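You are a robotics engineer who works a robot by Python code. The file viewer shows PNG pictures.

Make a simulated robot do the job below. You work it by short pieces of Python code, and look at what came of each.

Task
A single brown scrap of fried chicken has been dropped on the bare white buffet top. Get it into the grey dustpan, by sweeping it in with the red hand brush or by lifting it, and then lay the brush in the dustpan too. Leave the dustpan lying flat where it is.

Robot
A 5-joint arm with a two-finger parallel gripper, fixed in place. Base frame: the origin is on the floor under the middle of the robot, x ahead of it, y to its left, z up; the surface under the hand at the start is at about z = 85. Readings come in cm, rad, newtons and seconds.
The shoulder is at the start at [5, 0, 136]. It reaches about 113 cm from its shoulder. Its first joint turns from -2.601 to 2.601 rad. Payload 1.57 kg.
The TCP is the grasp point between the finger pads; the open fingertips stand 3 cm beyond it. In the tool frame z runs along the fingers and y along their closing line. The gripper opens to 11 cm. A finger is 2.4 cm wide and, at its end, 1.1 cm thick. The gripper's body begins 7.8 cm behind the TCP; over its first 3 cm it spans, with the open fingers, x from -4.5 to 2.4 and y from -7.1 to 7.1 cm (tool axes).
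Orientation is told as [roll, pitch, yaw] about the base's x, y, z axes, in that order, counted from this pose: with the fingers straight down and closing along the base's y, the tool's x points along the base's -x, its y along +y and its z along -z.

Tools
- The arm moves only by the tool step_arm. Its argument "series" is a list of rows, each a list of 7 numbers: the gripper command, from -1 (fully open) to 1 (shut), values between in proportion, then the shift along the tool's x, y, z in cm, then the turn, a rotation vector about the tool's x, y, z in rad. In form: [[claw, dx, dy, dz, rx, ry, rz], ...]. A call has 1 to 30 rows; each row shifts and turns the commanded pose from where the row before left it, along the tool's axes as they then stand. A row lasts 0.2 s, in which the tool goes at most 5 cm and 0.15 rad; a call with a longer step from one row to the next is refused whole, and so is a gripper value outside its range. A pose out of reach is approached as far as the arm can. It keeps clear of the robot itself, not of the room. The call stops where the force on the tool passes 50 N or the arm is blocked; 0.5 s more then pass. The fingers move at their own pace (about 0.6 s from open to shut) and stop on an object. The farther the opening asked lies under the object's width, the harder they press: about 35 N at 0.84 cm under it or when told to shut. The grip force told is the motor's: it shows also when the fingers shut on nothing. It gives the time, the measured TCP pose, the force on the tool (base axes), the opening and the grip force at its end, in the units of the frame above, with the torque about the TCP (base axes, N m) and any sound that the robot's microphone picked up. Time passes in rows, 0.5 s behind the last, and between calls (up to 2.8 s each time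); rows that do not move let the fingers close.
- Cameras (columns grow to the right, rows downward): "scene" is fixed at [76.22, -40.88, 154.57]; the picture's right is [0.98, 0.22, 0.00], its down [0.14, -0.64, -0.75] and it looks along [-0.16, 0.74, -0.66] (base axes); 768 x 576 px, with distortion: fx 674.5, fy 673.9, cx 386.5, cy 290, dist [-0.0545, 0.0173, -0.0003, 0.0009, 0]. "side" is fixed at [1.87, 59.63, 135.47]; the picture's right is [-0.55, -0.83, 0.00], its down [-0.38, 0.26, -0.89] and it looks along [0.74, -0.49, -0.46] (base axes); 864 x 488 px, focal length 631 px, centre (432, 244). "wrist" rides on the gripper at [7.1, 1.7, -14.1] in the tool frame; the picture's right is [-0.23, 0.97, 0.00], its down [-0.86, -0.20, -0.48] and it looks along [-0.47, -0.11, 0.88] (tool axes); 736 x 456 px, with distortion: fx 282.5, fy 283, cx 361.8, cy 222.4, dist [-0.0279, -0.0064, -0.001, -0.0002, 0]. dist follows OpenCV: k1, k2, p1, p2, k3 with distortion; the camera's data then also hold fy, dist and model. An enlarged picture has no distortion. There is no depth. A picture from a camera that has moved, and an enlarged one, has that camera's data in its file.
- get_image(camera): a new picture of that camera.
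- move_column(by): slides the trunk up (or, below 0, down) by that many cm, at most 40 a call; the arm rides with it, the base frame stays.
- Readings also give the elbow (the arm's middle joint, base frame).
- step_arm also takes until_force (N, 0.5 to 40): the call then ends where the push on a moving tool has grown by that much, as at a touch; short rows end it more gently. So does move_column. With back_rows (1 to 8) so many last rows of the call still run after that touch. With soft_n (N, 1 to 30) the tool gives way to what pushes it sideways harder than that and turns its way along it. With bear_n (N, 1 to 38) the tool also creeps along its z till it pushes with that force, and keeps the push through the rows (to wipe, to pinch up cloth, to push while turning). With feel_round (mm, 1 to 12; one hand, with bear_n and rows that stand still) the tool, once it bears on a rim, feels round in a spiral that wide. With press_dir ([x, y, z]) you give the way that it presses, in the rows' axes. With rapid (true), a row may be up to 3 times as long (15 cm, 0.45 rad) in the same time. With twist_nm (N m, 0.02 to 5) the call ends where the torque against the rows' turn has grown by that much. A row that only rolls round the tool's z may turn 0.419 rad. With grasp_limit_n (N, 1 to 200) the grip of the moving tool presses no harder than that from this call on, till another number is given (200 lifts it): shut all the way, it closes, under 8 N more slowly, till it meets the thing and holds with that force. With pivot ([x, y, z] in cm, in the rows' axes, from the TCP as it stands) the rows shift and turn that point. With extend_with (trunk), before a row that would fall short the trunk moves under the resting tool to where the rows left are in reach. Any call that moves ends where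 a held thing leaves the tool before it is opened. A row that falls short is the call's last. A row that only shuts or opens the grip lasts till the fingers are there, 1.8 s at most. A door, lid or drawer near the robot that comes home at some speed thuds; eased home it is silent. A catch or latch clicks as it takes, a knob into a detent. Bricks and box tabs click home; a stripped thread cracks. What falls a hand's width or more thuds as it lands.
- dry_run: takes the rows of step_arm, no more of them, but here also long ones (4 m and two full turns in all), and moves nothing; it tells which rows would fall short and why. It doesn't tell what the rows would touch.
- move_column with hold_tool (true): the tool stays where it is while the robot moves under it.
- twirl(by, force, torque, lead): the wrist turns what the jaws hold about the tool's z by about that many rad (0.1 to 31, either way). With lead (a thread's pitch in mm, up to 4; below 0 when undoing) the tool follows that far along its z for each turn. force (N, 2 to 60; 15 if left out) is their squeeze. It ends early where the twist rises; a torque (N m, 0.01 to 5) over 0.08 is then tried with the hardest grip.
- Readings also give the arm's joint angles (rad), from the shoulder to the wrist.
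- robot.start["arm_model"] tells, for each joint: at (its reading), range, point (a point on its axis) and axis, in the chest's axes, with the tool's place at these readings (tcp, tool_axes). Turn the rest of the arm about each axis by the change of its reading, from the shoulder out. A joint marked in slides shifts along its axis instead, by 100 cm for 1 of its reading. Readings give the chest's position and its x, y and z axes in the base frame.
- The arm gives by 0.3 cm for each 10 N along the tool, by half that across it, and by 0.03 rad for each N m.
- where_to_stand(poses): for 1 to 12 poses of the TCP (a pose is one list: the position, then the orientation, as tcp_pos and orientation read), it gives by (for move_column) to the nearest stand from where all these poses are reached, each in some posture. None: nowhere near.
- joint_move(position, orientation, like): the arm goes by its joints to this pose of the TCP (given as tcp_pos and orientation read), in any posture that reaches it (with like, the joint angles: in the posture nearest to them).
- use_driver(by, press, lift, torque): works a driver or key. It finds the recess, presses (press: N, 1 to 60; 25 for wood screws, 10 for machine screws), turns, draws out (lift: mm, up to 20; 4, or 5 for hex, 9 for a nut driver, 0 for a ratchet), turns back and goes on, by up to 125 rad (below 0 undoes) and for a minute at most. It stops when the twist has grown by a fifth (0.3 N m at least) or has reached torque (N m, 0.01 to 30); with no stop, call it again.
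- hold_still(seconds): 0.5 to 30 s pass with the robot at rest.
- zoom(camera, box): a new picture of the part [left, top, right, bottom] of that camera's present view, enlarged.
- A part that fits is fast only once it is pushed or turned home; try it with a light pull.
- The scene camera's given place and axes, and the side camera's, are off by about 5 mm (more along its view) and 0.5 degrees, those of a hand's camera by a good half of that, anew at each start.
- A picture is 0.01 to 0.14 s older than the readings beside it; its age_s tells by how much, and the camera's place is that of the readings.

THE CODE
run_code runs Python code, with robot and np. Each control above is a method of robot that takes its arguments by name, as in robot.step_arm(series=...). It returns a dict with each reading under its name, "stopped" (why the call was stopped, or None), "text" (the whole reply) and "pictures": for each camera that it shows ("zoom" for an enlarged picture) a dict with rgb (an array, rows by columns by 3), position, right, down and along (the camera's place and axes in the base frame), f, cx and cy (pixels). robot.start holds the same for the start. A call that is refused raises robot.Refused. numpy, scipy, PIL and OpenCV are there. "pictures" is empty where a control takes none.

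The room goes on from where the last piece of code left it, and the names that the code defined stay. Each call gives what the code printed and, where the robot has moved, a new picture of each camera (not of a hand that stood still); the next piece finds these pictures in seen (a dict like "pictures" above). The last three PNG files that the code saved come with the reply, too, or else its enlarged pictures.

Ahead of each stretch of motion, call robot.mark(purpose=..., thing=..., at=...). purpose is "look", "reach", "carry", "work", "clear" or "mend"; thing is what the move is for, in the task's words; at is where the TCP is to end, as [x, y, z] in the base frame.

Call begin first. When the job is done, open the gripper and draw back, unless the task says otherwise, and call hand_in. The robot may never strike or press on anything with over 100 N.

Request:
begin()

```text
The code runs in /workdir/runs/start0.
t: 0.0
tcp_pos: [72.72, 37.16, 112.13]
orientation: [0.0, -0.002, 0.0]
force: [0.0, 0.2, -0.2]
ft_torque: [0.0, -0.01, -0.01]
grip_width: 11.0
gripper_force: 0.0
joint angles: [-0.501, 0.0, 0.0, 0.253, 0.0, -1.571, 0.501]
elbow: [64.11, 32.32, 136.03]
trunk travel left (down, up): [-85.5, 11.5]
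chest position: [-0.06, 0.14, 135.87]
chest axes: [[1.0, 0.0, -0.0001], [0.0, 1.0, 0.0], [0.0001, 0.0, 1.0]]
at 0 s; pictures: scene, wrist, side
```

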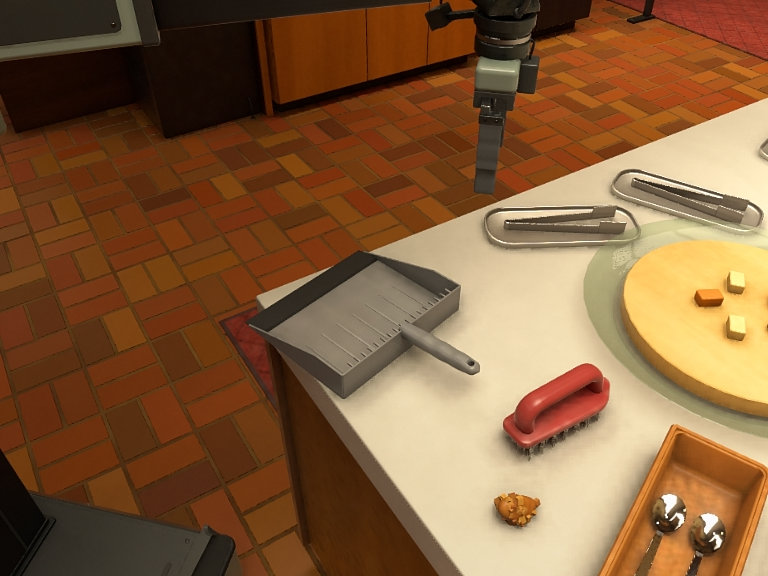

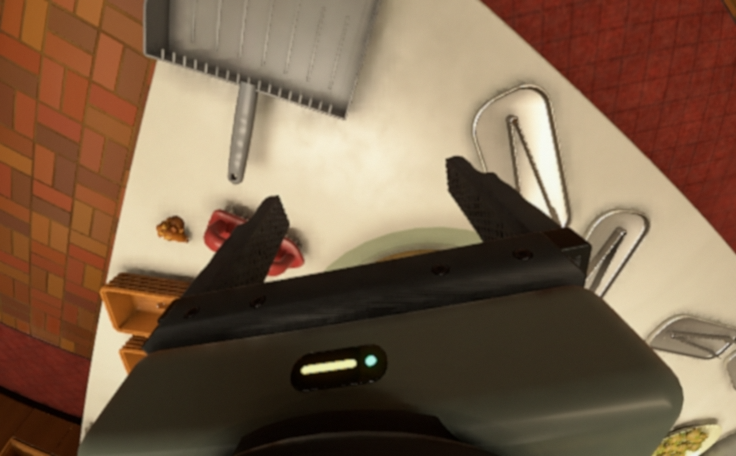

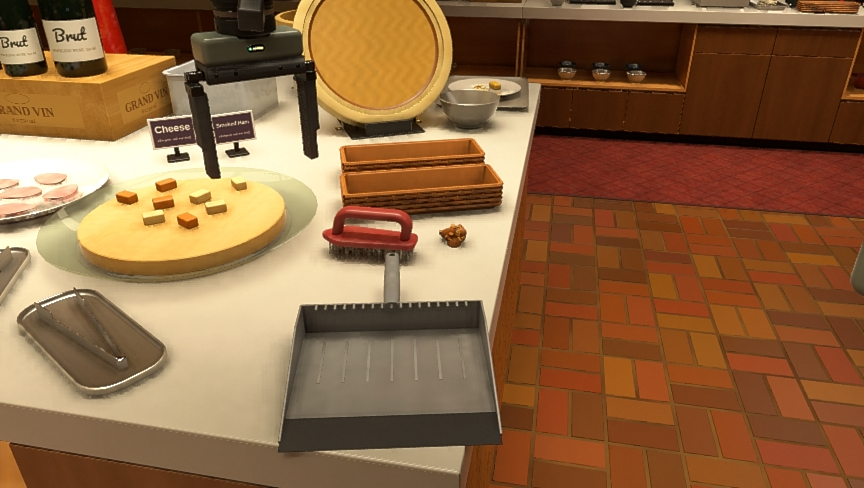

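```python
import json
print(robot.start.keys())
print(robot.start['arm_model'])
for k,v in robot.start['pictures'].items():
    print(k,{a:b for a,b in v.items() if a!='rgb'})
z1=robot.zoom(camera='scene',box=[470,340,630,545])
z2=robot.zoom(camera='side',box=[310,190,490,290])
z3=robot.zoom(camera='wrist',box=[140,180,320,300])
```

```text
dict_keys(['stopped', 'text', 't', 'tcp_pos', 'orientation', 'force', 'ft_torque', 'grip_width', 'gripper_force', 'joint angles', 'elbow', 'trunk travel left (down, up)', 'chest position', 'chest axes', 'pictures', 'arm_model'])
{'at': [-0.50143, 0.00017, 0.0, 0.2522, -0.00017, -1.5708, 0.50161], 'range': [[-2.56563, 2.56563], [0.0, 0.0], [0.0, 0.0], [0.0, 0.38397], [-2.86234, 2.86234], [-2.00713, 2.00713], [-3.00197, 3.00197]], 'point': [[4.99, -0.01, -10.98], [4.99, -0.01, 0.02], [40.07, 19.22, 0.02], [63.94, 32.31, 0.02], [63.94, 32.31, 0.02], [72.71, 37.12, 0.02], [72.71, 37.12, -6.48]], 'axis': [[0.0001, 0.0, -1.0], [0.0, 0.0, 0.0], [0.0, 0.0, 0.0], [0.8769, 0.4807, 0.0001], [0.8769, 0.4807, 0.0001], [0.4807, -0.8769, 0.0001], [0.0001, 0.0, -1.0]], 'slides': [False, False, False, True, False, False, False], 'tcp': [72.71, 37.12, -23.78], 'tool_axes': [[-1.0, 0.0001, -0.0001], [0.0001, 1.0, 0.0], [0.0001, 0.0, -1.0]]}
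scene {'position': array([ 76.22, -40.88, 154.57]), 'right': array([0.9762, 0.2169, 0.    ]), 'down': array([ 0.1427, -0.6421, -0.7532]), 'along': array([-0.1634,  0.7353, -0.6578]), 'f': 674.5, 'cx': 386.5, 'cy': 290.0, 'fy': 673.9, 'dist': array([-0.0545,  0.0173, -0.0003,  0.0009,  0.    ]), 'model': 'radial', 'age_s': 0.1}
wrist {'position': array([ 65.62,  38.92, 126.14]), 'right': array([2.278e-01, 9.737e-01, 8.000e-04]), 'down': array([ 0.8546, -0.2003,  0.4791]), 'along': array([ 0.4667, -0.1085, -0.8778]), 'f': 282.5, 'cx': 361.8, 'cy': 222.4, 'fy': 283.0, 'dist': array([-0.0279, -0.0064, -0.001 , -0.0002,  0.    ]), 'model': 'radial', 'age_s': 0.031}
side {'position': array([  1.87,  59.63, 135.47]), 'right': array([-0.5539, -0.8326,  0.    ]), 'down': array([-0.3842,  0.2556, -0.8871]), 'along': array([ 0.7386, -0.4914, -0.4615]), 'f': 630.7, 'cx': 432.0, 'cy': 244.0, 'age_s': 0.101}
at 0 s; pictures: 002_zoom.png, 003_zoom.png, 004_zoom.png
```

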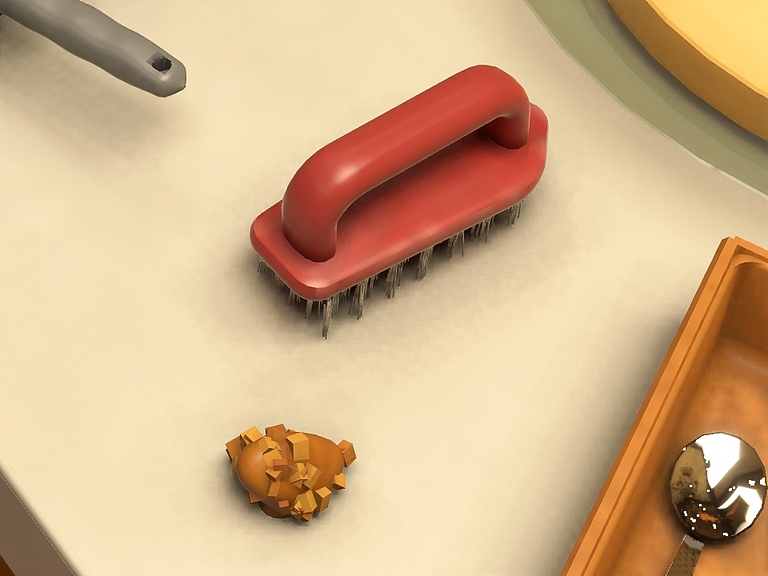

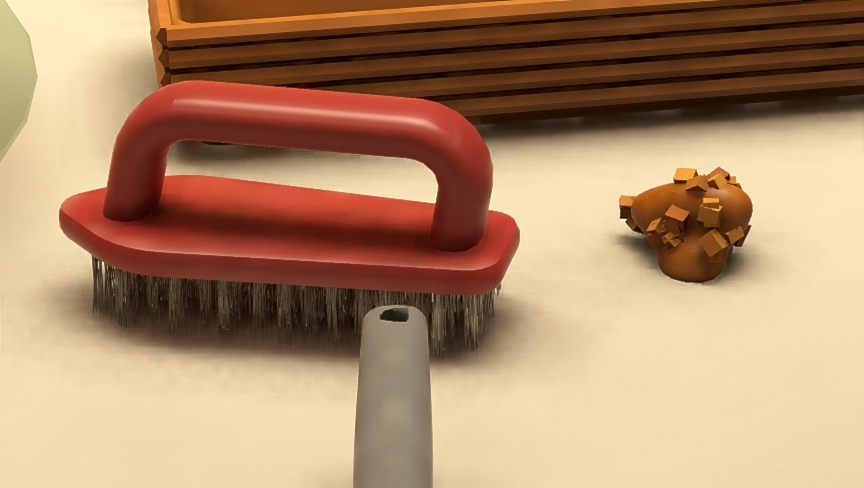

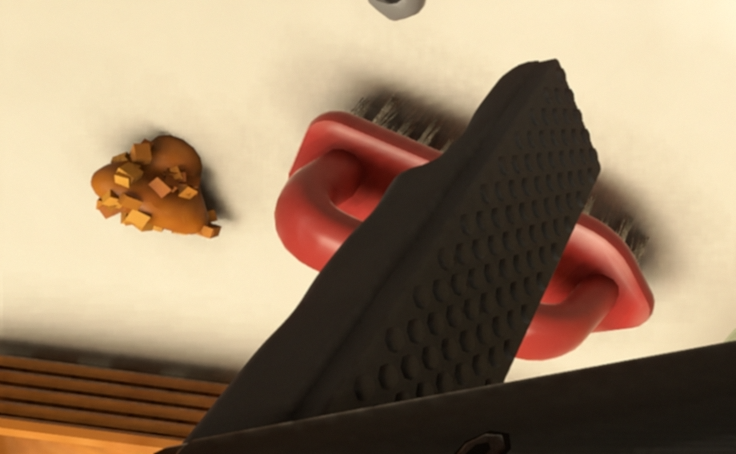

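```python
import cv2
def ray(c,u,v):
    K=np.array([[c['f'],0,c['cx']],[0,c.get('fy',c['f']),c['cy']],[0,0,1.]])
    d=c.get('dist',None)
    if d is None: d=np.zeros(5)
    p=cv2.undistortPoints(np.array([[[u,v]]],float),K,np.array(d,float))[0,0]
    r=np.array(c['right'])*p[0]+np.array(c['down'])*p[1]+np.array(c['along'])
    return np.array(c['position'],float),r/np.linalg.norm(r)
def onz(c,u,v,z):
    o,r=ray(c,u,v); return o+r*(z-o[2])/r[2]
def tri(*obs):
    A=np.zeros((3,3));b=np.zeros(3);R=[]
    for c,u,v in obs:
        o,r=ray(c,u,v);M=np.eye(3)-np.outer(r,r);A+=M;b+=M@o;R.append((o,M))
    p=np.linalg.solve(A,b)
    return p.round(2),[round(float(np.linalg.norm(M@(p-o))),2) for o,M in R]
def proj(c,P):
    P=np.atleast_2d(np.array(P,float))-np.array(c['position'])
    Q=np.stack([P@c['right'],P@c['down'],P@c['along']],1)
    K=np.array([[c['f'],0,c['cx']],[0,c.get('fy',c['f']),c['cy']],[0,0,1.]])
    d=c.get('dist',None)
    if d is None: d=np.zeros(5)
    return cv2.projectPoints(Q,np.zeros(3),np.zeros(3),K,np.array(d,float))[0][:,0]
Z1,Z2,Z3=[z['pictures']['zoom'] for z in (z1,z2,z3)]
print({a:b for a,b in Z1.items() if a!='rgb'})
print('scrap',tri((Z1,288,472),(Z2,692,222),(Z3,152,188)))
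print('scrap tip cube',tri((Z1,347,452),(Z2,626,207),(Z3,210,230)))
print('pan handle hole',tri((Z1,163,63),(Z2,394,314)))
z4=robot.zoom(camera='scene',box=[235,230,495,420])
z5=robot.zoom(camera='side',box=[250,240,530,470])
z6=robot.zoom(camera='wrist',box=[120,0,420,200])
Z4,Z5,Z6=[z['pictures']['zoom'] for z in (z4,z5,z6)]
```

```text
{'position': array([ 76.22, -40.88, 154.57]), 'right': array([0.9762, 0.2169, 0.    ]), 'down': array([ 0.1427, -0.6421, -0.7532]), 'along': array([-0.1634,  0.7353, -0.6578]), 'f': 1861.8, 'cx': -71.9, 'cy': -138.4, 'age_s': 0.1}
scrap (array([81.51,  2.19, 85.8 ]), [0.18, 0.32, 0.38])
scrap tip cube (array([83.91,  3.58, 85.85]), [0.09, 0.35, 0.35])
pan handle hole (array([74.02, 18.86, 90.75]), [0.09, 0.09])
at 0 s; pictures: 005_zoom.png, 006_zoom.png, 007_zoom.png
```

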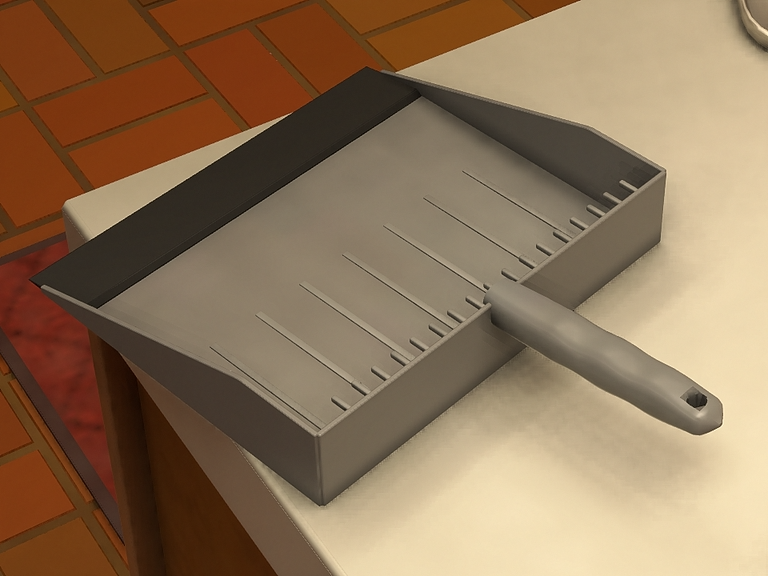

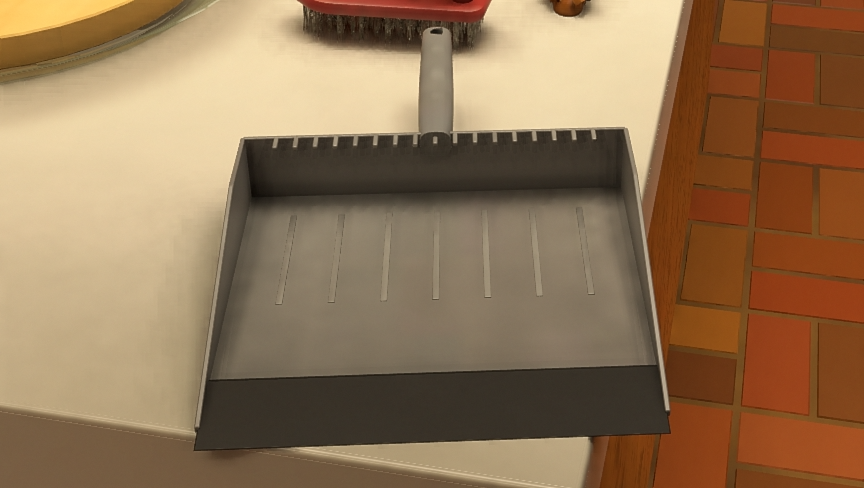

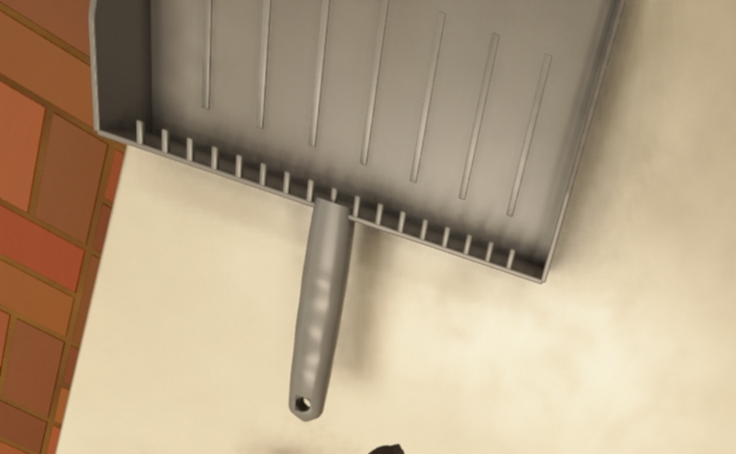

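```python
print('back top R(near)',tri((Z4,319,434),(Z5,626,129),(Z6,98,132)))
print('back top L(far)',tri((Z4,665,170),(Z5,243,139),(Z6,544,281)))
print('lip near',tri((Z4,30,281),(Z5,670,433)))
print('lip far',tri((Z4,367,67),(Z5,194,450)))
print('lip inner far',tri((Z4,421,96),(Z5,208,380)))
print('hole',tri((Z4,696,400),(Z5,436,32),(Z6,303,404)))
for a,b,c in [((463,171),(279,304),(548,56)),((424,198),(332,302),(496,35)),((384,226),(384,300),(442,13))]:
    print('rib',tri((Z4,*a),(Z5,*b),(Z6,*c)))
for a,b in [((343,255),(436,299)),((301,283),(488,297)),((258,314),(539,295)),((211,346),(591,294))]:
    print('rib',tri((Z4,*a),(Z5,*b)))
print('table corner',tri((Z4,65,203),(Z5,590,440)))
for z in (84.5,85):
  print('pan bottom',onz(Z4,322,504,z),onz(Z4,660,241,z))
# brush
print('handle top ends',tri((Z1,335,160),(Z2,440,112)),tri((Z1,487,75),(Z2,178,92)))
print('posts',tri((Z1,311,243),(Z2,459,240)),tri((Z1,508,135),(Z2,130,210)))
print('tip',tri((Z1,545,120),(Z2,62,208),(Z3,652,305)))
```

```text
back top R(near) (array([58.08, 14.63, 89.28]), [0.04, 0.4, 0.38])
back top L(far) (array([70.46, 35.38, 89.45]), [0.03, 0.39, 0.4])
lip near (array([39.8 , 25.29, 84.73]), [0.02, 0.02])
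lip far (array([52.12, 45.98, 84.82]), [0.06, 0.06])
lip inner far (array([55.91, 43.61, 85.24]), [0.01, 0.01])
hole (array([73.98, 19.17, 90.47]), [0.03, 0.36, 0.37])
rib (array([59.63, 38.19, 85.06]), [0.17, 0.34, 0.45])
rib (array([58.08, 35.63, 85.05]), [0.17, 0.38, 0.49])
rib (array([56.53, 33.07, 85.04]), [0.18, 0.39, 0.48])
rib (array([54.95, 30.17, 85.17]), [0.01, 0.01])
rib (array([53.42, 27.64, 85.23]), [0.02, 0.02])
rib (array([51.94, 25.08, 85.21]), [0.0, 0.0])
rib (array([50.35, 22.51, 85.19]), [0.02, 0.02])
table corner (array([40.32, 29.83, 86.28]), [0.14, 0.14])
pan bottom [58.02560702 14.6891375  84.5       ] [70.55423838 35.44713744 84.5       ]
pan bottom [58.15543714 14.29261161 85.        ] [70.59466768 34.90248825 85.        ]
handle top ends (array([81.82, 12.53, 93.14]), [0.22, 0.22]) (array([88.19, 19.03, 93.07]), [0.14, 0.14])
posts (array([81.57, 11.97, 88.2 ]), [0.14, 0.14]) (array([90.11, 20.27, 88.11]), [0.13, 0.13])
tip (array([91.8 , 22.35, 87.5 ]), [0.25, 0.51, 0.62])
at 0 s; pictures: none, as the robot has not moved
```

```python
z7=robot.zoom(camera='scene',box=[470,470,570,545])
z8=robot.zoom(camera='side',box=[410,210,500,262])
z9=robot.zoom(camera='wrist',box=[130,200,220,256])
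Z7,Z8,Z9=[z['pictures']['zoom'] for z in (z7,z8,z9)]
```

```text
at 0 s; pictures: 008_zoom.png, 009_zoom.png, 010_zoom.png
```

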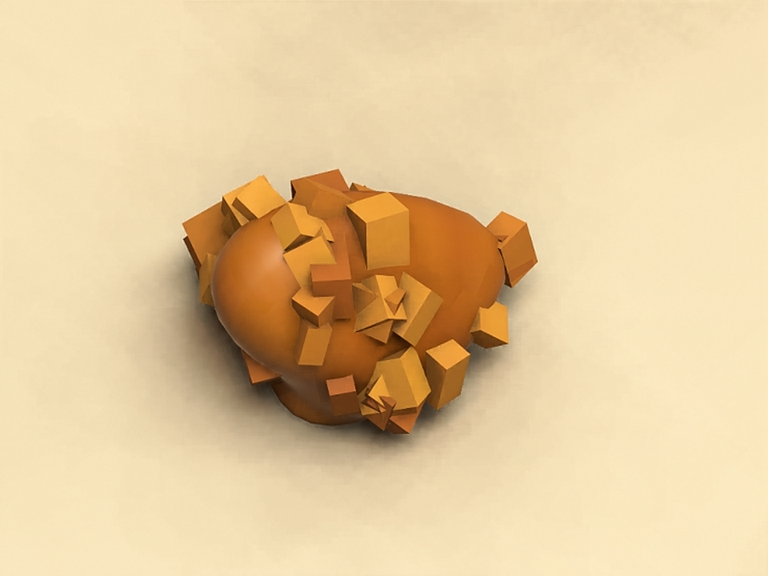

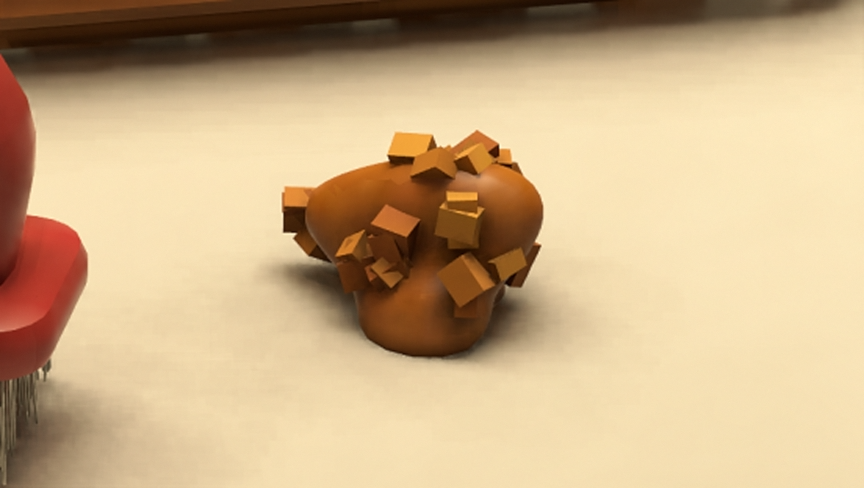

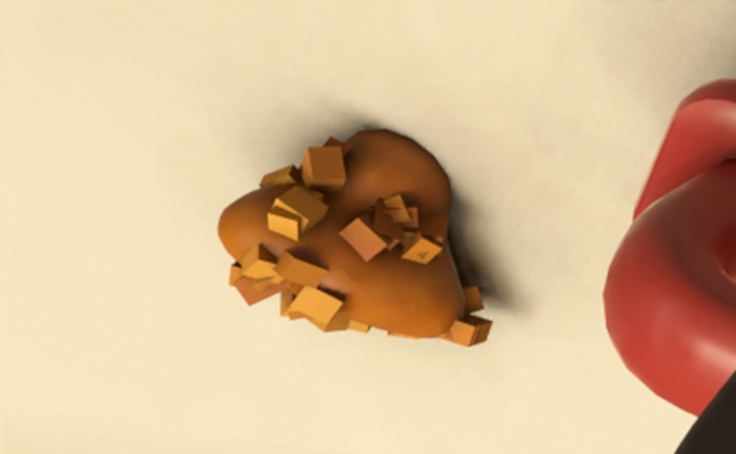

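```python
from scipy.spatial.transform import Rotation as Rot
R0=np.diag([-1.,1,-1])
def Rof(o): return Rot.from_euler('xyz',o).as_matrix()@R0
print('top cube',tri((Z7,378,208),(Z8,412,140),(Z9,316,303)),tri((Z7,378,208),(Z8,412,140)))
print('tip cube',tri((Z7,514,245),(Z8,295,205),(Z9,470,330)),tri((Z7,514,245),(Z8,295,205)))
print('upper lobe',tri((Z7,262,285),(Z8,500,210),(Z9,255,228)))
print('low lobe',tri((Z8,420,310),(Z9,395,180)))
# visual hull
P0=tri((Z7,378,208),(Z8,412,140))[0]
obs=[(Z7,(378,208)),(Z8,(412,140)),(Z9,(316,303))]
xs=np.arange(77,86,.1);ys=np.arange(-2,7,.1);zs=np.arange(84.6,89,.1)
G=np.stack(np.meshgrid(xs,ys,zs,indexing='ij'),-1).reshape(-1,3)
ok=np.ones(len(G),bool)
for c,uv in obs:
    hsv=cv2.cvtColor(c['rgb'],cv2.COLOR_RGB2HSV)
    m=((hsv[...,1]>150)&(hsv[...,0]>6)&(hsv[...,0]<28)).astype(np.uint8)
    m=cv2.morphologyEx(m,cv2.MORPH_CLOSE,np.ones((9,9),np.uint8))
    n,l=cv2.connectedComponents(m); m=l==l[uv[1]+40 if c is not Z9 else uv[1]-20,uv[0]+(0 if c is not Z9 else 50)]
    off=np.array(uv)-proj(c,P0)[0]
    q=np.round(proj(c,G)+off).astype(int)
    ins=(q[:,0]>=0)&(q[:,0]<m.shape[1])&(q[:,1]>=0)&(q[:,1]<m.shape[0])
    k=np.zeros(len(G),bool);k[ins]=m[q[ins,1],q[ins,0]];ok&=k
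H=G[ok];print(len(H),H.mean(0),H.min(0),H.max(0))
for a in range(0,180,15):
    d=np.array([np.cos(np.radians(a)),np.sin(np.radians(a))]);s=H[:,:2]@d;print(a,round(s.max()-s.min(),2),round((s.max()+s.min())/2-H[:,:2].mean(0)@d,2))
V=ok.reshape(len(xs),len(ys),len(zs))
hm=(V*(zs-84.4)).max(2)
im=cv2.applyColorMap((hm.T[::-1]/4.5*255).astype(np.uint8),cv2.COLORMAP_JET)
cv2.imwrite('hull.png',cv2.resize(im,None,fx=6,fy=6,interpolation=cv2.INTER_NEAREST))
Rt=Rof([0,-.002,0]);d=Rt.T@(np.array([81.5,2,98])-np.array([72.72,37.16,112.13]))
print(robot.dry_run(series=[[-1,*d,0,0,0]])['text'])
print(robot.where_to_stand(poses=[[81.5,2,88,0,0,0],[81.5,2,98,0,0,0]])['text'])
```

```text
top cube (array([81.73,  2.51, 87.83]), [0.07, 0.4, 0.39]) (array([81.71,  2.26, 88.12]), [0.08, 0.08])
tip cube (array([83.94,  3.58, 85.89]), [0.08, 0.38, 0.38]) (array([83.93,  3.34, 86.17]), [0.08, 0.08])
upper lobe (array([80.22,  1.49, 86.82]), [0.07, 0.29, 0.28])
low lobe (array([80.41,  3.25, 85.08]), [0.42, 0.42])
37248 [81.41533237  1.994891   86.19975569] [79.1 -0.4 84.6] [84.2  4.2 88.8]
0 5.1 0.23
15 5.17 0.44
30 5.16 0.5
45 5.02 0.45
60 4.81 0.26
75 4.56 -0.02
90 4.6 -0.09
105 4.77 -0.01
120 4.92 0.02
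135 4.81 0.09
150 4.74 0.11
165 4.9 -0.0
would fall short: row 1 (row 1: the arm can't take that pose from this posture; short by 38.6 cm and 0.0 rad; no clear posture reaches the last pose from here; with extend_with the robot looks for a place from which the rows are in reach)
by: None
at 0 s; pictures: scene, wrist, side, hull.png
```

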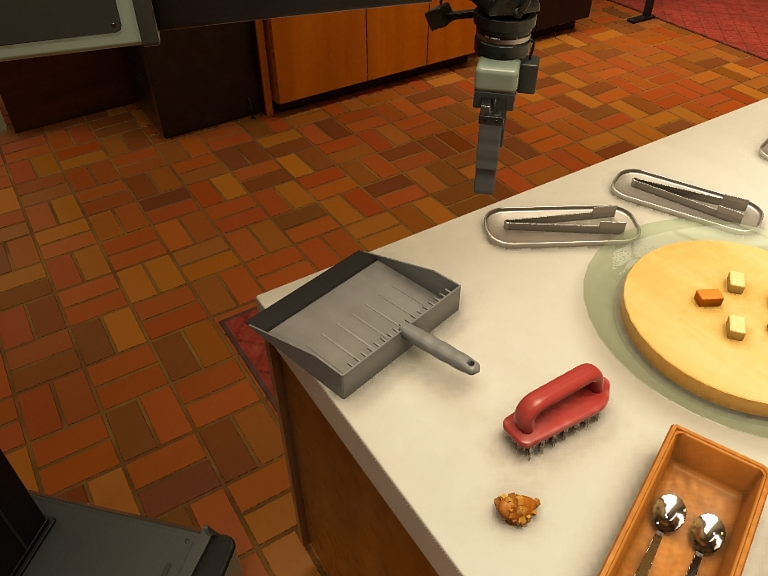

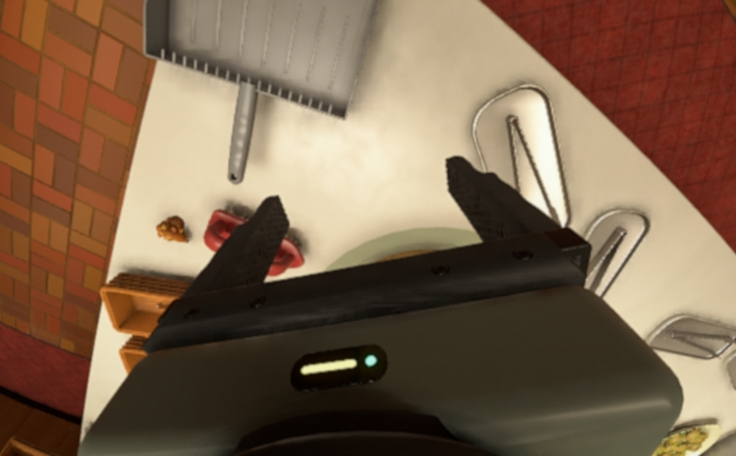

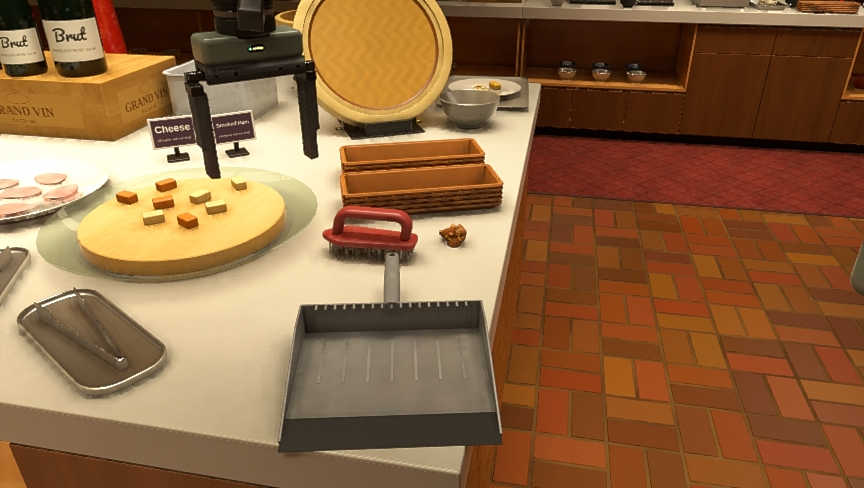

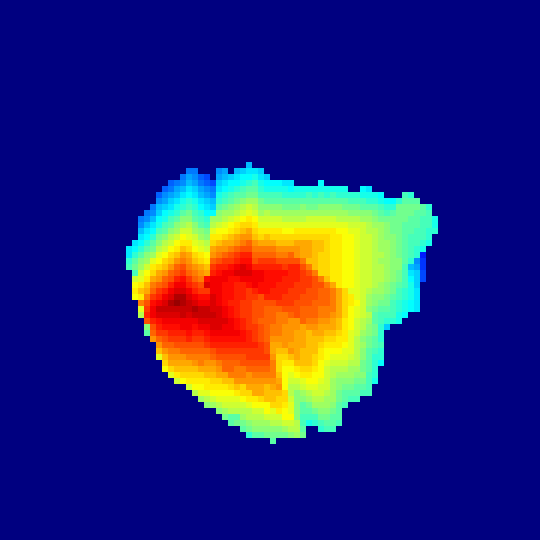

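```python
def dr(p,yaw=0,n=1):
    d=Rt.T@(np.array(p)-np.array([72.72,37.16,112.13]))
    return robot.dry_run(series=[[-1,*d,0,0,-yaw]])['text']
for p in ([81.5,2,112.13],[81.5,2,110],[81.5,2,108],[81.5,2,105],[81.5,2,102],[72.72,37.16,110],[72.72,37.16,107],[72.72,37.16,104],[72.72,37.16,100],[72.72,37.16,90],[72.72,37.16,116]):
    print(p,dr(p))
for p in ([81.5,2,88,0,0,0],[81.5,2,98,0,0,0],[85.8,16.1,93,0,0,.77],[54.4,30.9,93,0,0,1.03],[60,27,89,0,0,1.03]):
    print(p,robot.where_to_stand(poses=[p])['text'])
print(robot.where_to_stand(poses=[[81.5,2,88,0,0,0],[81.5,2,92,0,0,0]])['text'])
```

```text
[81.5, 2, 112.13] every row is in reach
[81.5, 2, 110] would fall short: row 1 (row 1: the arm can't take that pose from this posture; short by 31.8 cm and 0.0 rad; no clear posture reaches the last pose from here; with extend_with the robot looks for a place from which the rows are in reach)
[81.5, 2, 108] would fall short: row 1 (row 1: the arm can't take that pose from this posture; short by 34.2 cm and 0.0 rad; no clear posture reaches the last pose from here; with extend_with the robot looks for a place from which the rows are in reach)
[81.5, 2, 105] would fall short: row 1 (row 1: the arm can't take that pose from this posture; short by 35.8 cm and 0.0 rad; no clear posture reaches the last pose from here; with extend_with the robot looks for a place from which the rows are in reach)
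[81.5, 2, 102] would fall short: row 1 (row 1: the arm can't take that pose from this posture; short by 37.2 cm and 0.0 rad; the last pose is in reach with the trunk moved by -10.0 cm; with extend_with the robot looks for a place from which the rows are in reach)
[72.72, 37.16, 110] would fall short: row 1 (row 1: the arm can't take that pose from this posture; short by 2.1 cm and 0.0 rad; no clear posture reaches the last pose from here; with extend_with the robot looks for a place from which the rows are in reach)
[72.72, 37.16, 107] would fall short: row 1 (row 1: the arm can't take that pose from this posture; short by 5.1 cm and 0.0 rad; the last pose is in reach with the trunk moved by -5.0 cm; with extend_with the robot looks for a place from which the rows are in reach)
[72.72, 37.16, 104] would fall short: row 1 (row 1: the arm can't take that pose from this posture; short by 8.1 cm and 0.0 rad; no clear posture reaches the last pose from here; with extend_with the robot looks for a place from which the rows are in reach)
[72.72, 37.16, 100] would fall short: row 1 (row 1: the arm can't take that pose from this posture; short by 12.1 cm and 0.0 rad; no clear posture reaches the last pose from here; with extend_with the robot looks for a place from which the rows are in reach)
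[72.72, 37.16, 90] would fall short: row 1 (row 1: the arm can't take that pose from this posture; short by 22.1 cm and 0.0 rad; no clear posture reaches the last pose from here; with extend_with the robot looks for a place from which the rows are in reach)
[72.72, 37.16, 116] would fall short: row 1 (row 1: the arm can't take that pose from this posture; short by 3.9 cm and 0.0 rad; no clear posture reaches the last pose from here; with extend_with the robot looks for a place from which the rows are in reach)
[81.5, 2, 88, 0, 0, 0] by: None
[81.5, 2, 98, 0, 0, 0] by: None
[85.8, 16.1, 93, 0, 0, 0.77] by: None
[54.4, 30.9, 93, 0, 0, 1.03] by: None
[60, 27, 89, 0, 0, 1.03] by: None
by: None
at 0 s; pictures: scene, wrist, side
```

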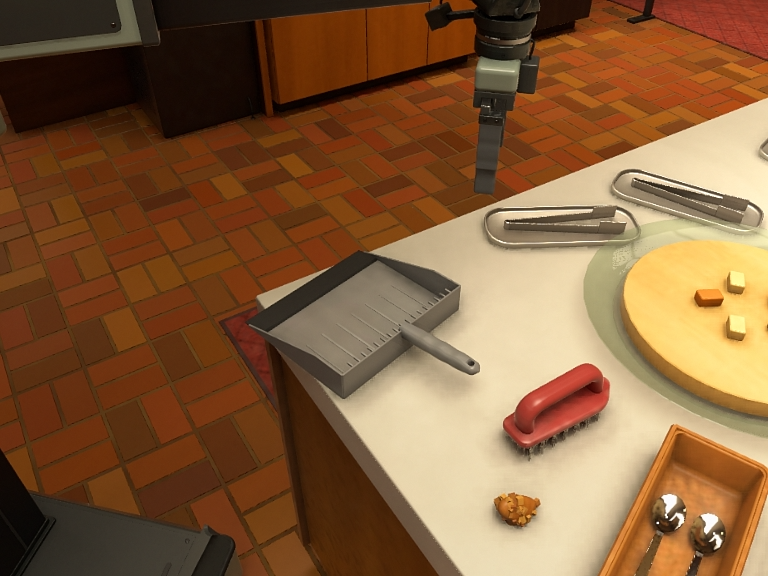

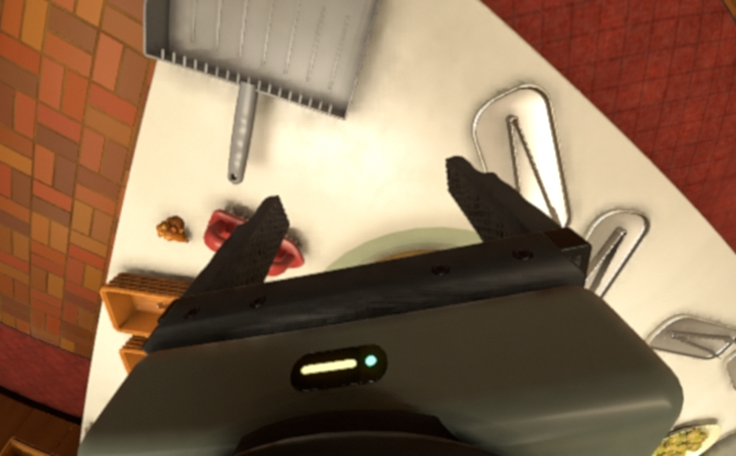

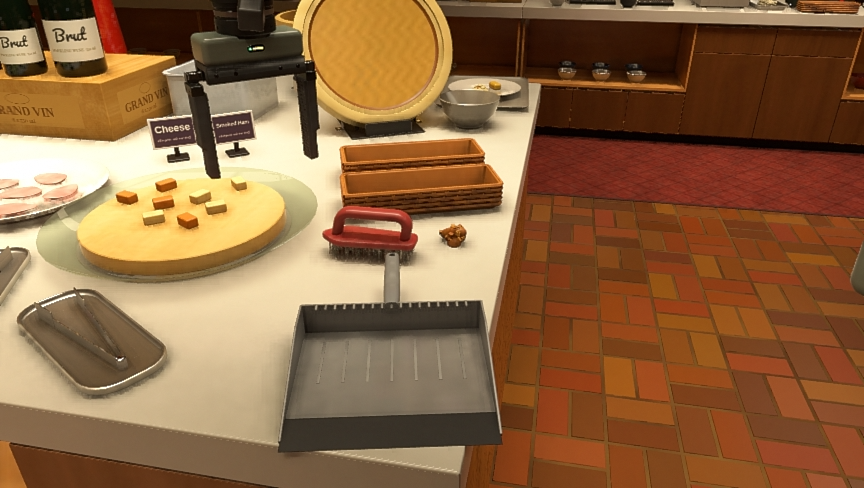

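```python
state=robot.start
def claw(w): return 1-2*w/11.0
def show(r):
    global state
    state=r
    print({k:r.get(k) for k in ('t','stopped','tcp_pos','orientation','force','grip_width','gripper_force')})
def level_rows(xy,yaw,g0,g1,n=None,vmax=3.6):
    p0=np.array(state['tcp_pos'],float);o=np.array(state['orientation'],float)
    p1=np.array([xy[0],xy[1],p0[2]])
    L=np.linalg.norm(p1-p0);A=abs(yaw-o[2])
    if n is None: n=int(max(2,np.ceil(max(L/vmax,A/0.12)*1.5)))
    rows=[];pp=p0;Rp=Rof([0,0,o[2]])
    for i in range(1,n+1):
        t=i/n;s=t*t*(3-2*t)
        p=p0+(p1-p0)*s;R=Rof([0,0,o[2]+(yaw-o[2])*s])
        rows.append([float(g0+(g1-g0)*min(1,1.5*t)),*map(float,Rp.T@(p-pp)),*map(float,Rot.from_matrix(Rp.T@R).as_rotvec())])
        pp,Rp=p,R
    return rows
rows=level_rows([81.5,2.0],np.radians(26),-1,claw(7.5))
d=robot.dry_run(series=rows)['text'];print(len(rows),d)
if 'every row' in d:
    robot.mark(purpose='reach',thing='scrap of fried chicken',at=[81.5,2.0,97])
    show(robot.step_arm(series=rows))
    if not state['stopped']:
        show(robot.move_column(by=97-state['tcp_pos'][2]))
```

```text
16 every row is in reach
{'t': 3.6, 'stopped': None, 'tcp_pos': [81.36, 1.94, 112.05], 'orientation': [-0.003, 0.005, 0.452], 'force': [0.5, 0.0, -0.9], 'grip_width': 7.49, 'gripper_force': 0.0}
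{'t': 5.8, 'stopped': None, 'tcp_pos': [81.57, 1.98, 97.11], 'orientation': [-0.003, 0.005, 0.45], 'force': [-0.6, 0.0, 0.3], 'grip_width': 7.49, 'gripper_force': 0.0}
at 6 s; pictures: scene, wrist, side
```

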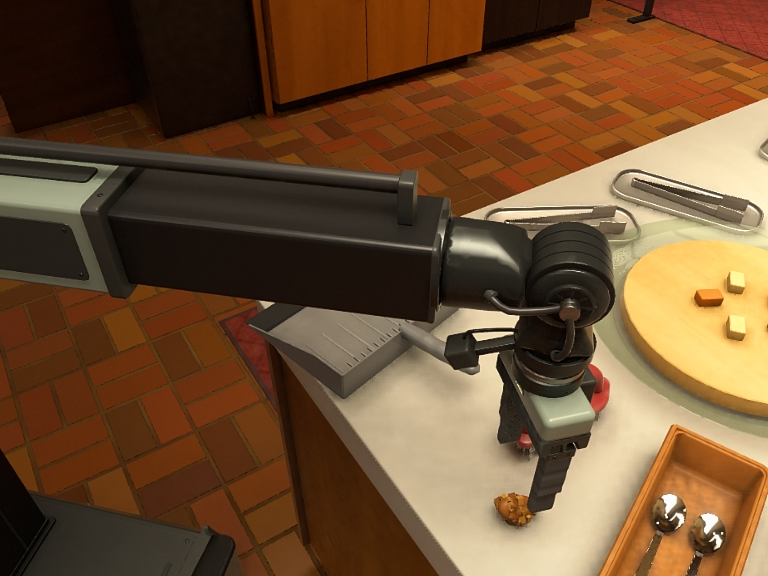

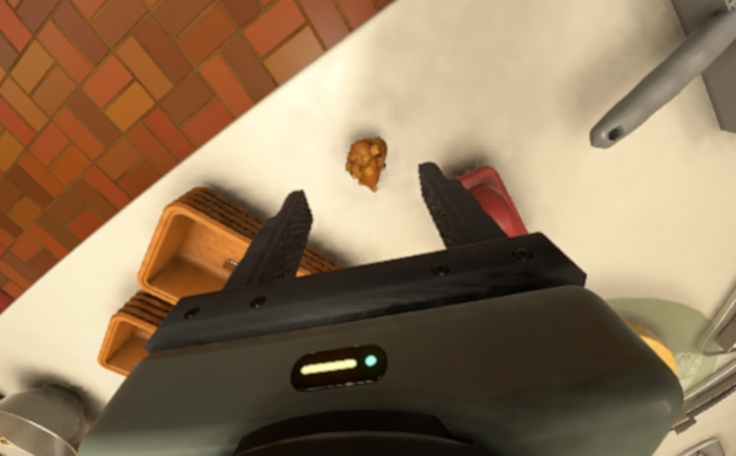

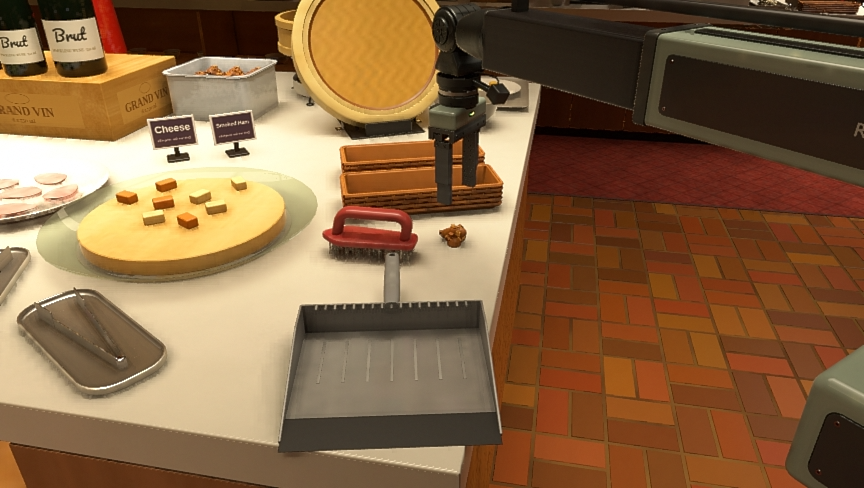

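```python
W1=seen['wrist'];S1=seen['scene'];D1=seen['side']
za=robot.zoom(camera='wrist',box=[280,110,460,222])['pictures']['zoom']
zb=robot.zoom(camera='side',box=[385,170,525,255])['pictures']['zoom']
zc=robot.zoom(camera='scene',box=[470,420,620,540])['pictures']['zoom']
print(onz(W1,366,163,86.2))
p=np.array(state['tcp_pos']);R=Rof(state['orientation'])
for s in (1,-1):
    tip=p+R@np.array([0,s*(3.75+.55),3]);print(tip,proj(za,tip),proj(zb,tip),proj(zc,tip))
```

```text
[81.54567473  2.43762623 86.2       ]
[79.69000664  5.83724862 94.09715118] [[590.3584642  295.96560566]] [[359.1787892  180.60912448]] [[215.18896411  77.89438753]]
[83.43080955 -1.9065055  94.12295082] [[ 76.95566123 406.28960107]] [[500.25269833  81.54346372]] [[362.35174293 400.27265434]]
at 6 s; pictures: 036_zoom.png, 037_zoom.png, 038_zoom.png
```

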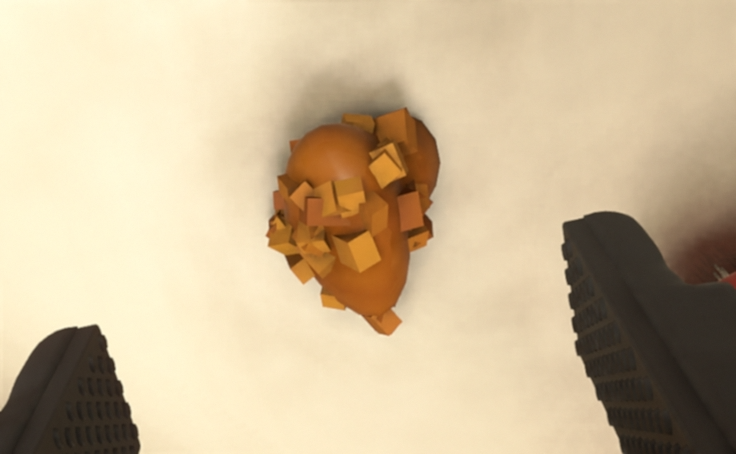

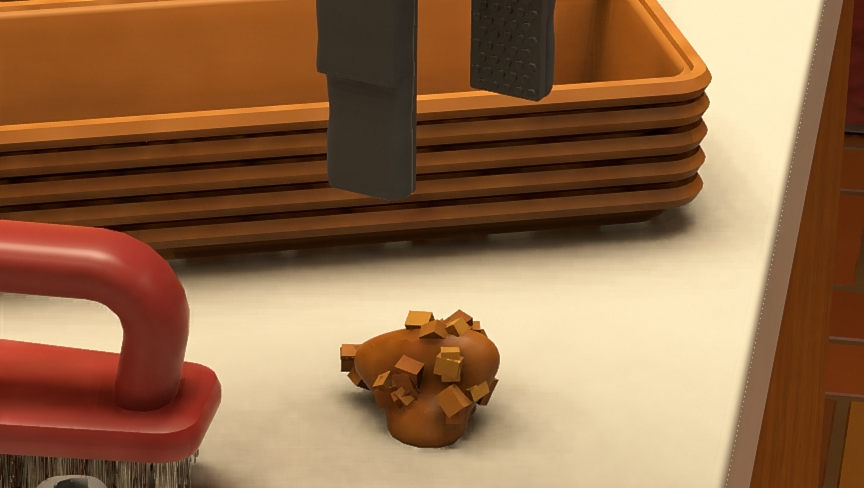

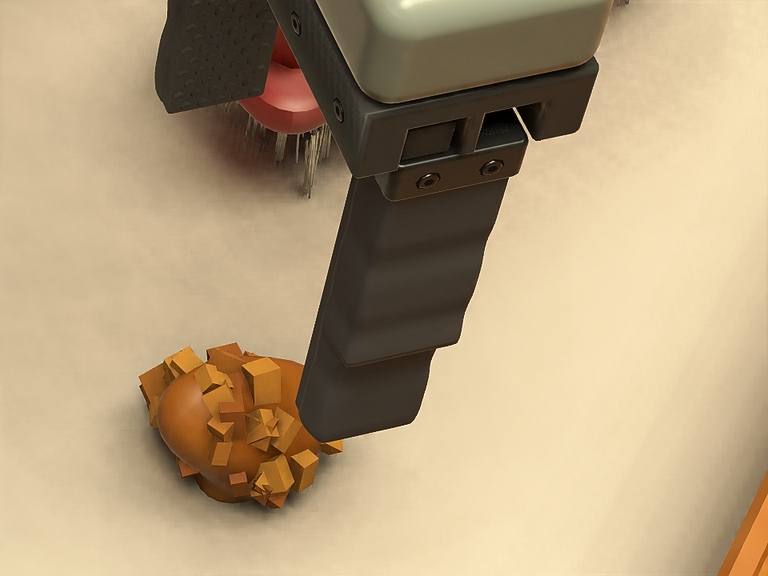

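```python
a=tri((zb,513,93),(zc,358,418));b=tri((zb,372,190),(zc,212,92));print(a,b)
off=((np.array([83.43,-1.91,94.12])-a[0])+(np.array([79.69,5.84,94.10])-b[0]))/2;print('offset',off)
print('top cube',tri((Z7,378,208),(Z8,412,140))[0]+off, tri((za,358,250),(Z9,316,303)))
print('tip cube',tri((Z7,514,245),(Z8,295,205))[0]+off, tri((za,386,320),(Z9,470,330)))
# top-down view of the wrist picture on the plane z=86.4
xs=np.arange(75,88,.02);ys=np.arange(8.5,-4.5,-.02)
X,Y=np.meshgrid(xs,ys);q=proj(za,np.stack([X.ravel(),Y.ravel(),np.full(X.size,86.4)],1)).reshape(*X.shape,2).astype(np.float32)
im=cv2.remap(za['rgb'],q[...,0],q[...,1],cv2.INTER_LINEAR)
def px(P): return (int((P[0]-75)/.02),int((8.5-P[1])/.02))
for s in (1,-1):
    c=[p+R@np.array([a_,s*b_,0]) for a_,b_ in ((1.2,3.75),(-1.2,3.75),(-1.2,4.85),(1.2,4.85))]
    cv2.polylines(im,[np.array([px(k) for k in c])],True,(0,0,255),2)
cv2.circle(im,px(p),4,(0,0,255),-1)
cv2.imwrite('top.png',im[...,::-1])
```

```text
(array([83.33, -2.21, 93.77]), [0.1, 0.1]) (array([79.6 ,  5.55, 93.82]), [0.09, 0.09])
offset [0.095 0.295 0.315]
top cube [81.805  2.555 88.435] (array([81.84,  2.65, 87.42]), [0.05, 0.05])
tip cube [84.025  3.635 86.485] (array([83.96,  3.87, 85.64]), [0.04, 0.04])
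at 6 s; pictures: top.png
```

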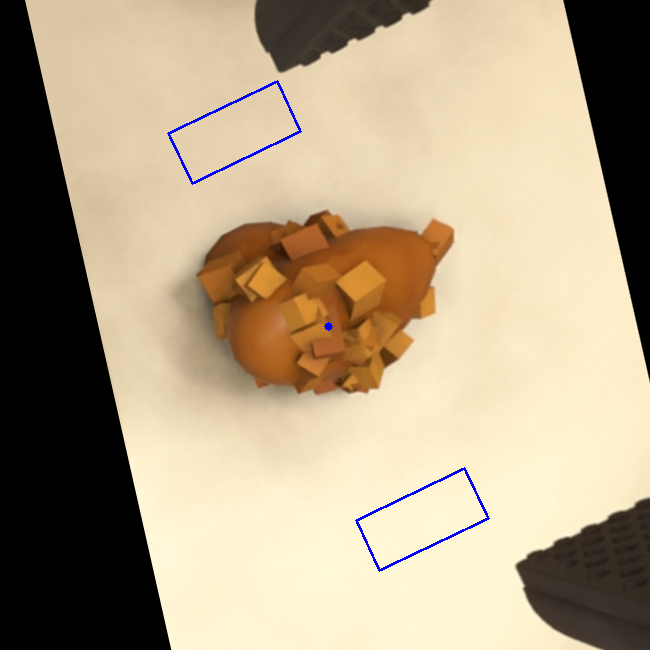

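```python
robot.mark(purpose='reach',thing='scrap of fried chicken',at=[81.6,2.0,88.4])
show(robot.move_column(by=88.4-state['tcp_pos'][2]))
if not state['stopped']:
    show(robot.step_arm(series=[[1,0,0,0,0,0,0]],grasp_limit_n=10))
    print(state['text'])
```

```text
{'t': 7.4, 'stopped': None, 'tcp_pos': [81.48, 1.99, 88.41], 'orientation': [-0.003, 0.005, 0.45], 'force': [-0.3, 0.0, -0.1], 'grip_width': 7.49, 'gripper_force': 0.1}
{'t': 10.5, 'stopped': None, 'tcp_pos': [81.49, 1.98, 88.42], 'orientation': [-0.003, 0.007, 0.45], 'force': [0.8, 0.6, 1.1], 'grip_width': 3.68, 'gripper_force': 6.4}
t: 10.5
tcp_pos: [81.49, 1.98, 88.42]
orientation: [-0.003, 0.007, 0.45]
force: [0.8, 0.6, 1.1]
mean force: [0.11, -0.05, 0.13]
ft_torque: [0.05, -0.04, -0.05]
grip_width: 3.68
gripper_force: 6.4
joint angles: [-0.026, 0.0, 0.0, 0.246, -0.003, -1.574, -0.424]
elbow: [71.74, 1.59, 112.09]
joints allow a turn about the tool's z of: [3.316, -2.443]
trunk travel left (down, up): [-61.7, 35.3]
chest position: [0.08, -0.1, 112.29]
chest axes: [[1.0, 0.0, 0.0], [0.0, 1.0, 0.0], [0.0, 0.0, 1.0]]
at 11 s; pictures: scene, wrist, side
```

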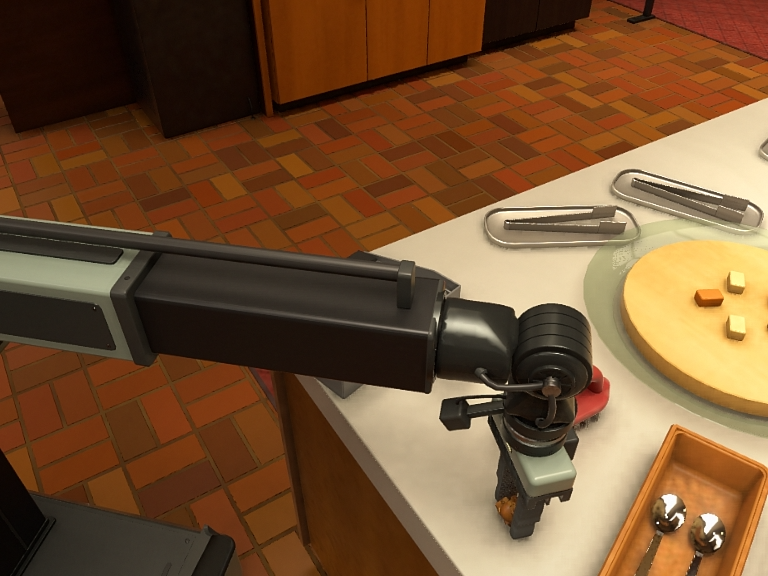

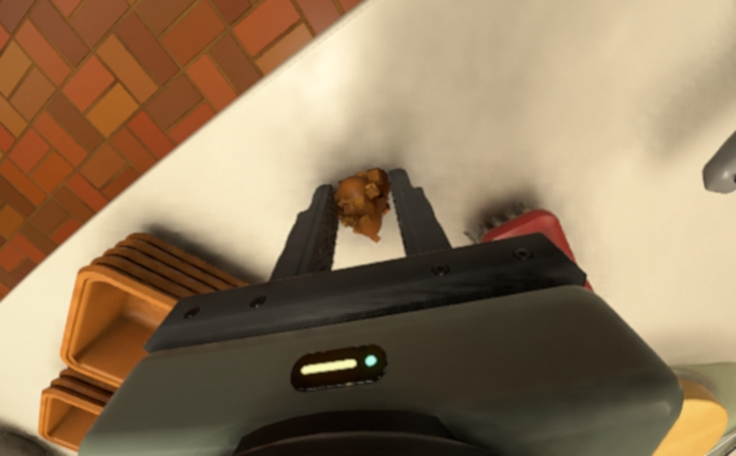

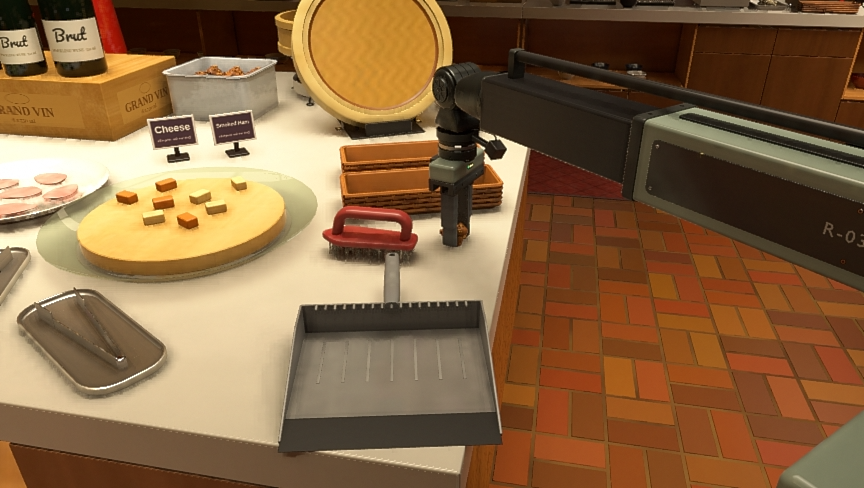

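```python
B=np.array([64.37,25.3]);F=np.array([-0.859,0.512]);Wd=np.array([0.512,0.859])
drop=B+5.5*F+3*Wd
robot.mark(purpose='carry',thing='scrap of fried chicken',at=[float(drop[0]),float(drop[1]),88.8])
show(robot.move_column(by=9.5))
if not state['stopped'] and state['grip_width']>2.5:
    rows=level_rows(drop,np.radians(-25),1,1,vmax=3.2)
    d=robot.dry_run(series=rows)['text'];print(len(rows),d)
    if 'every row' in d: show(robot.step_arm(series=rows))
```

```text
{'t': 11.5, 'stopped': 'the held thing left the tool; the commanded pose is now the measured one', 'tcp_pos': [81.6, 1.88, 89.94], 'orientation': [0.0, 0.006, 0.451], 'force': [-0.6, -1.3, -0.8], 'grip_width': 2.58, 'gripper_force': 0.0}
at 12 s; pictures: scene, wrist, side
```

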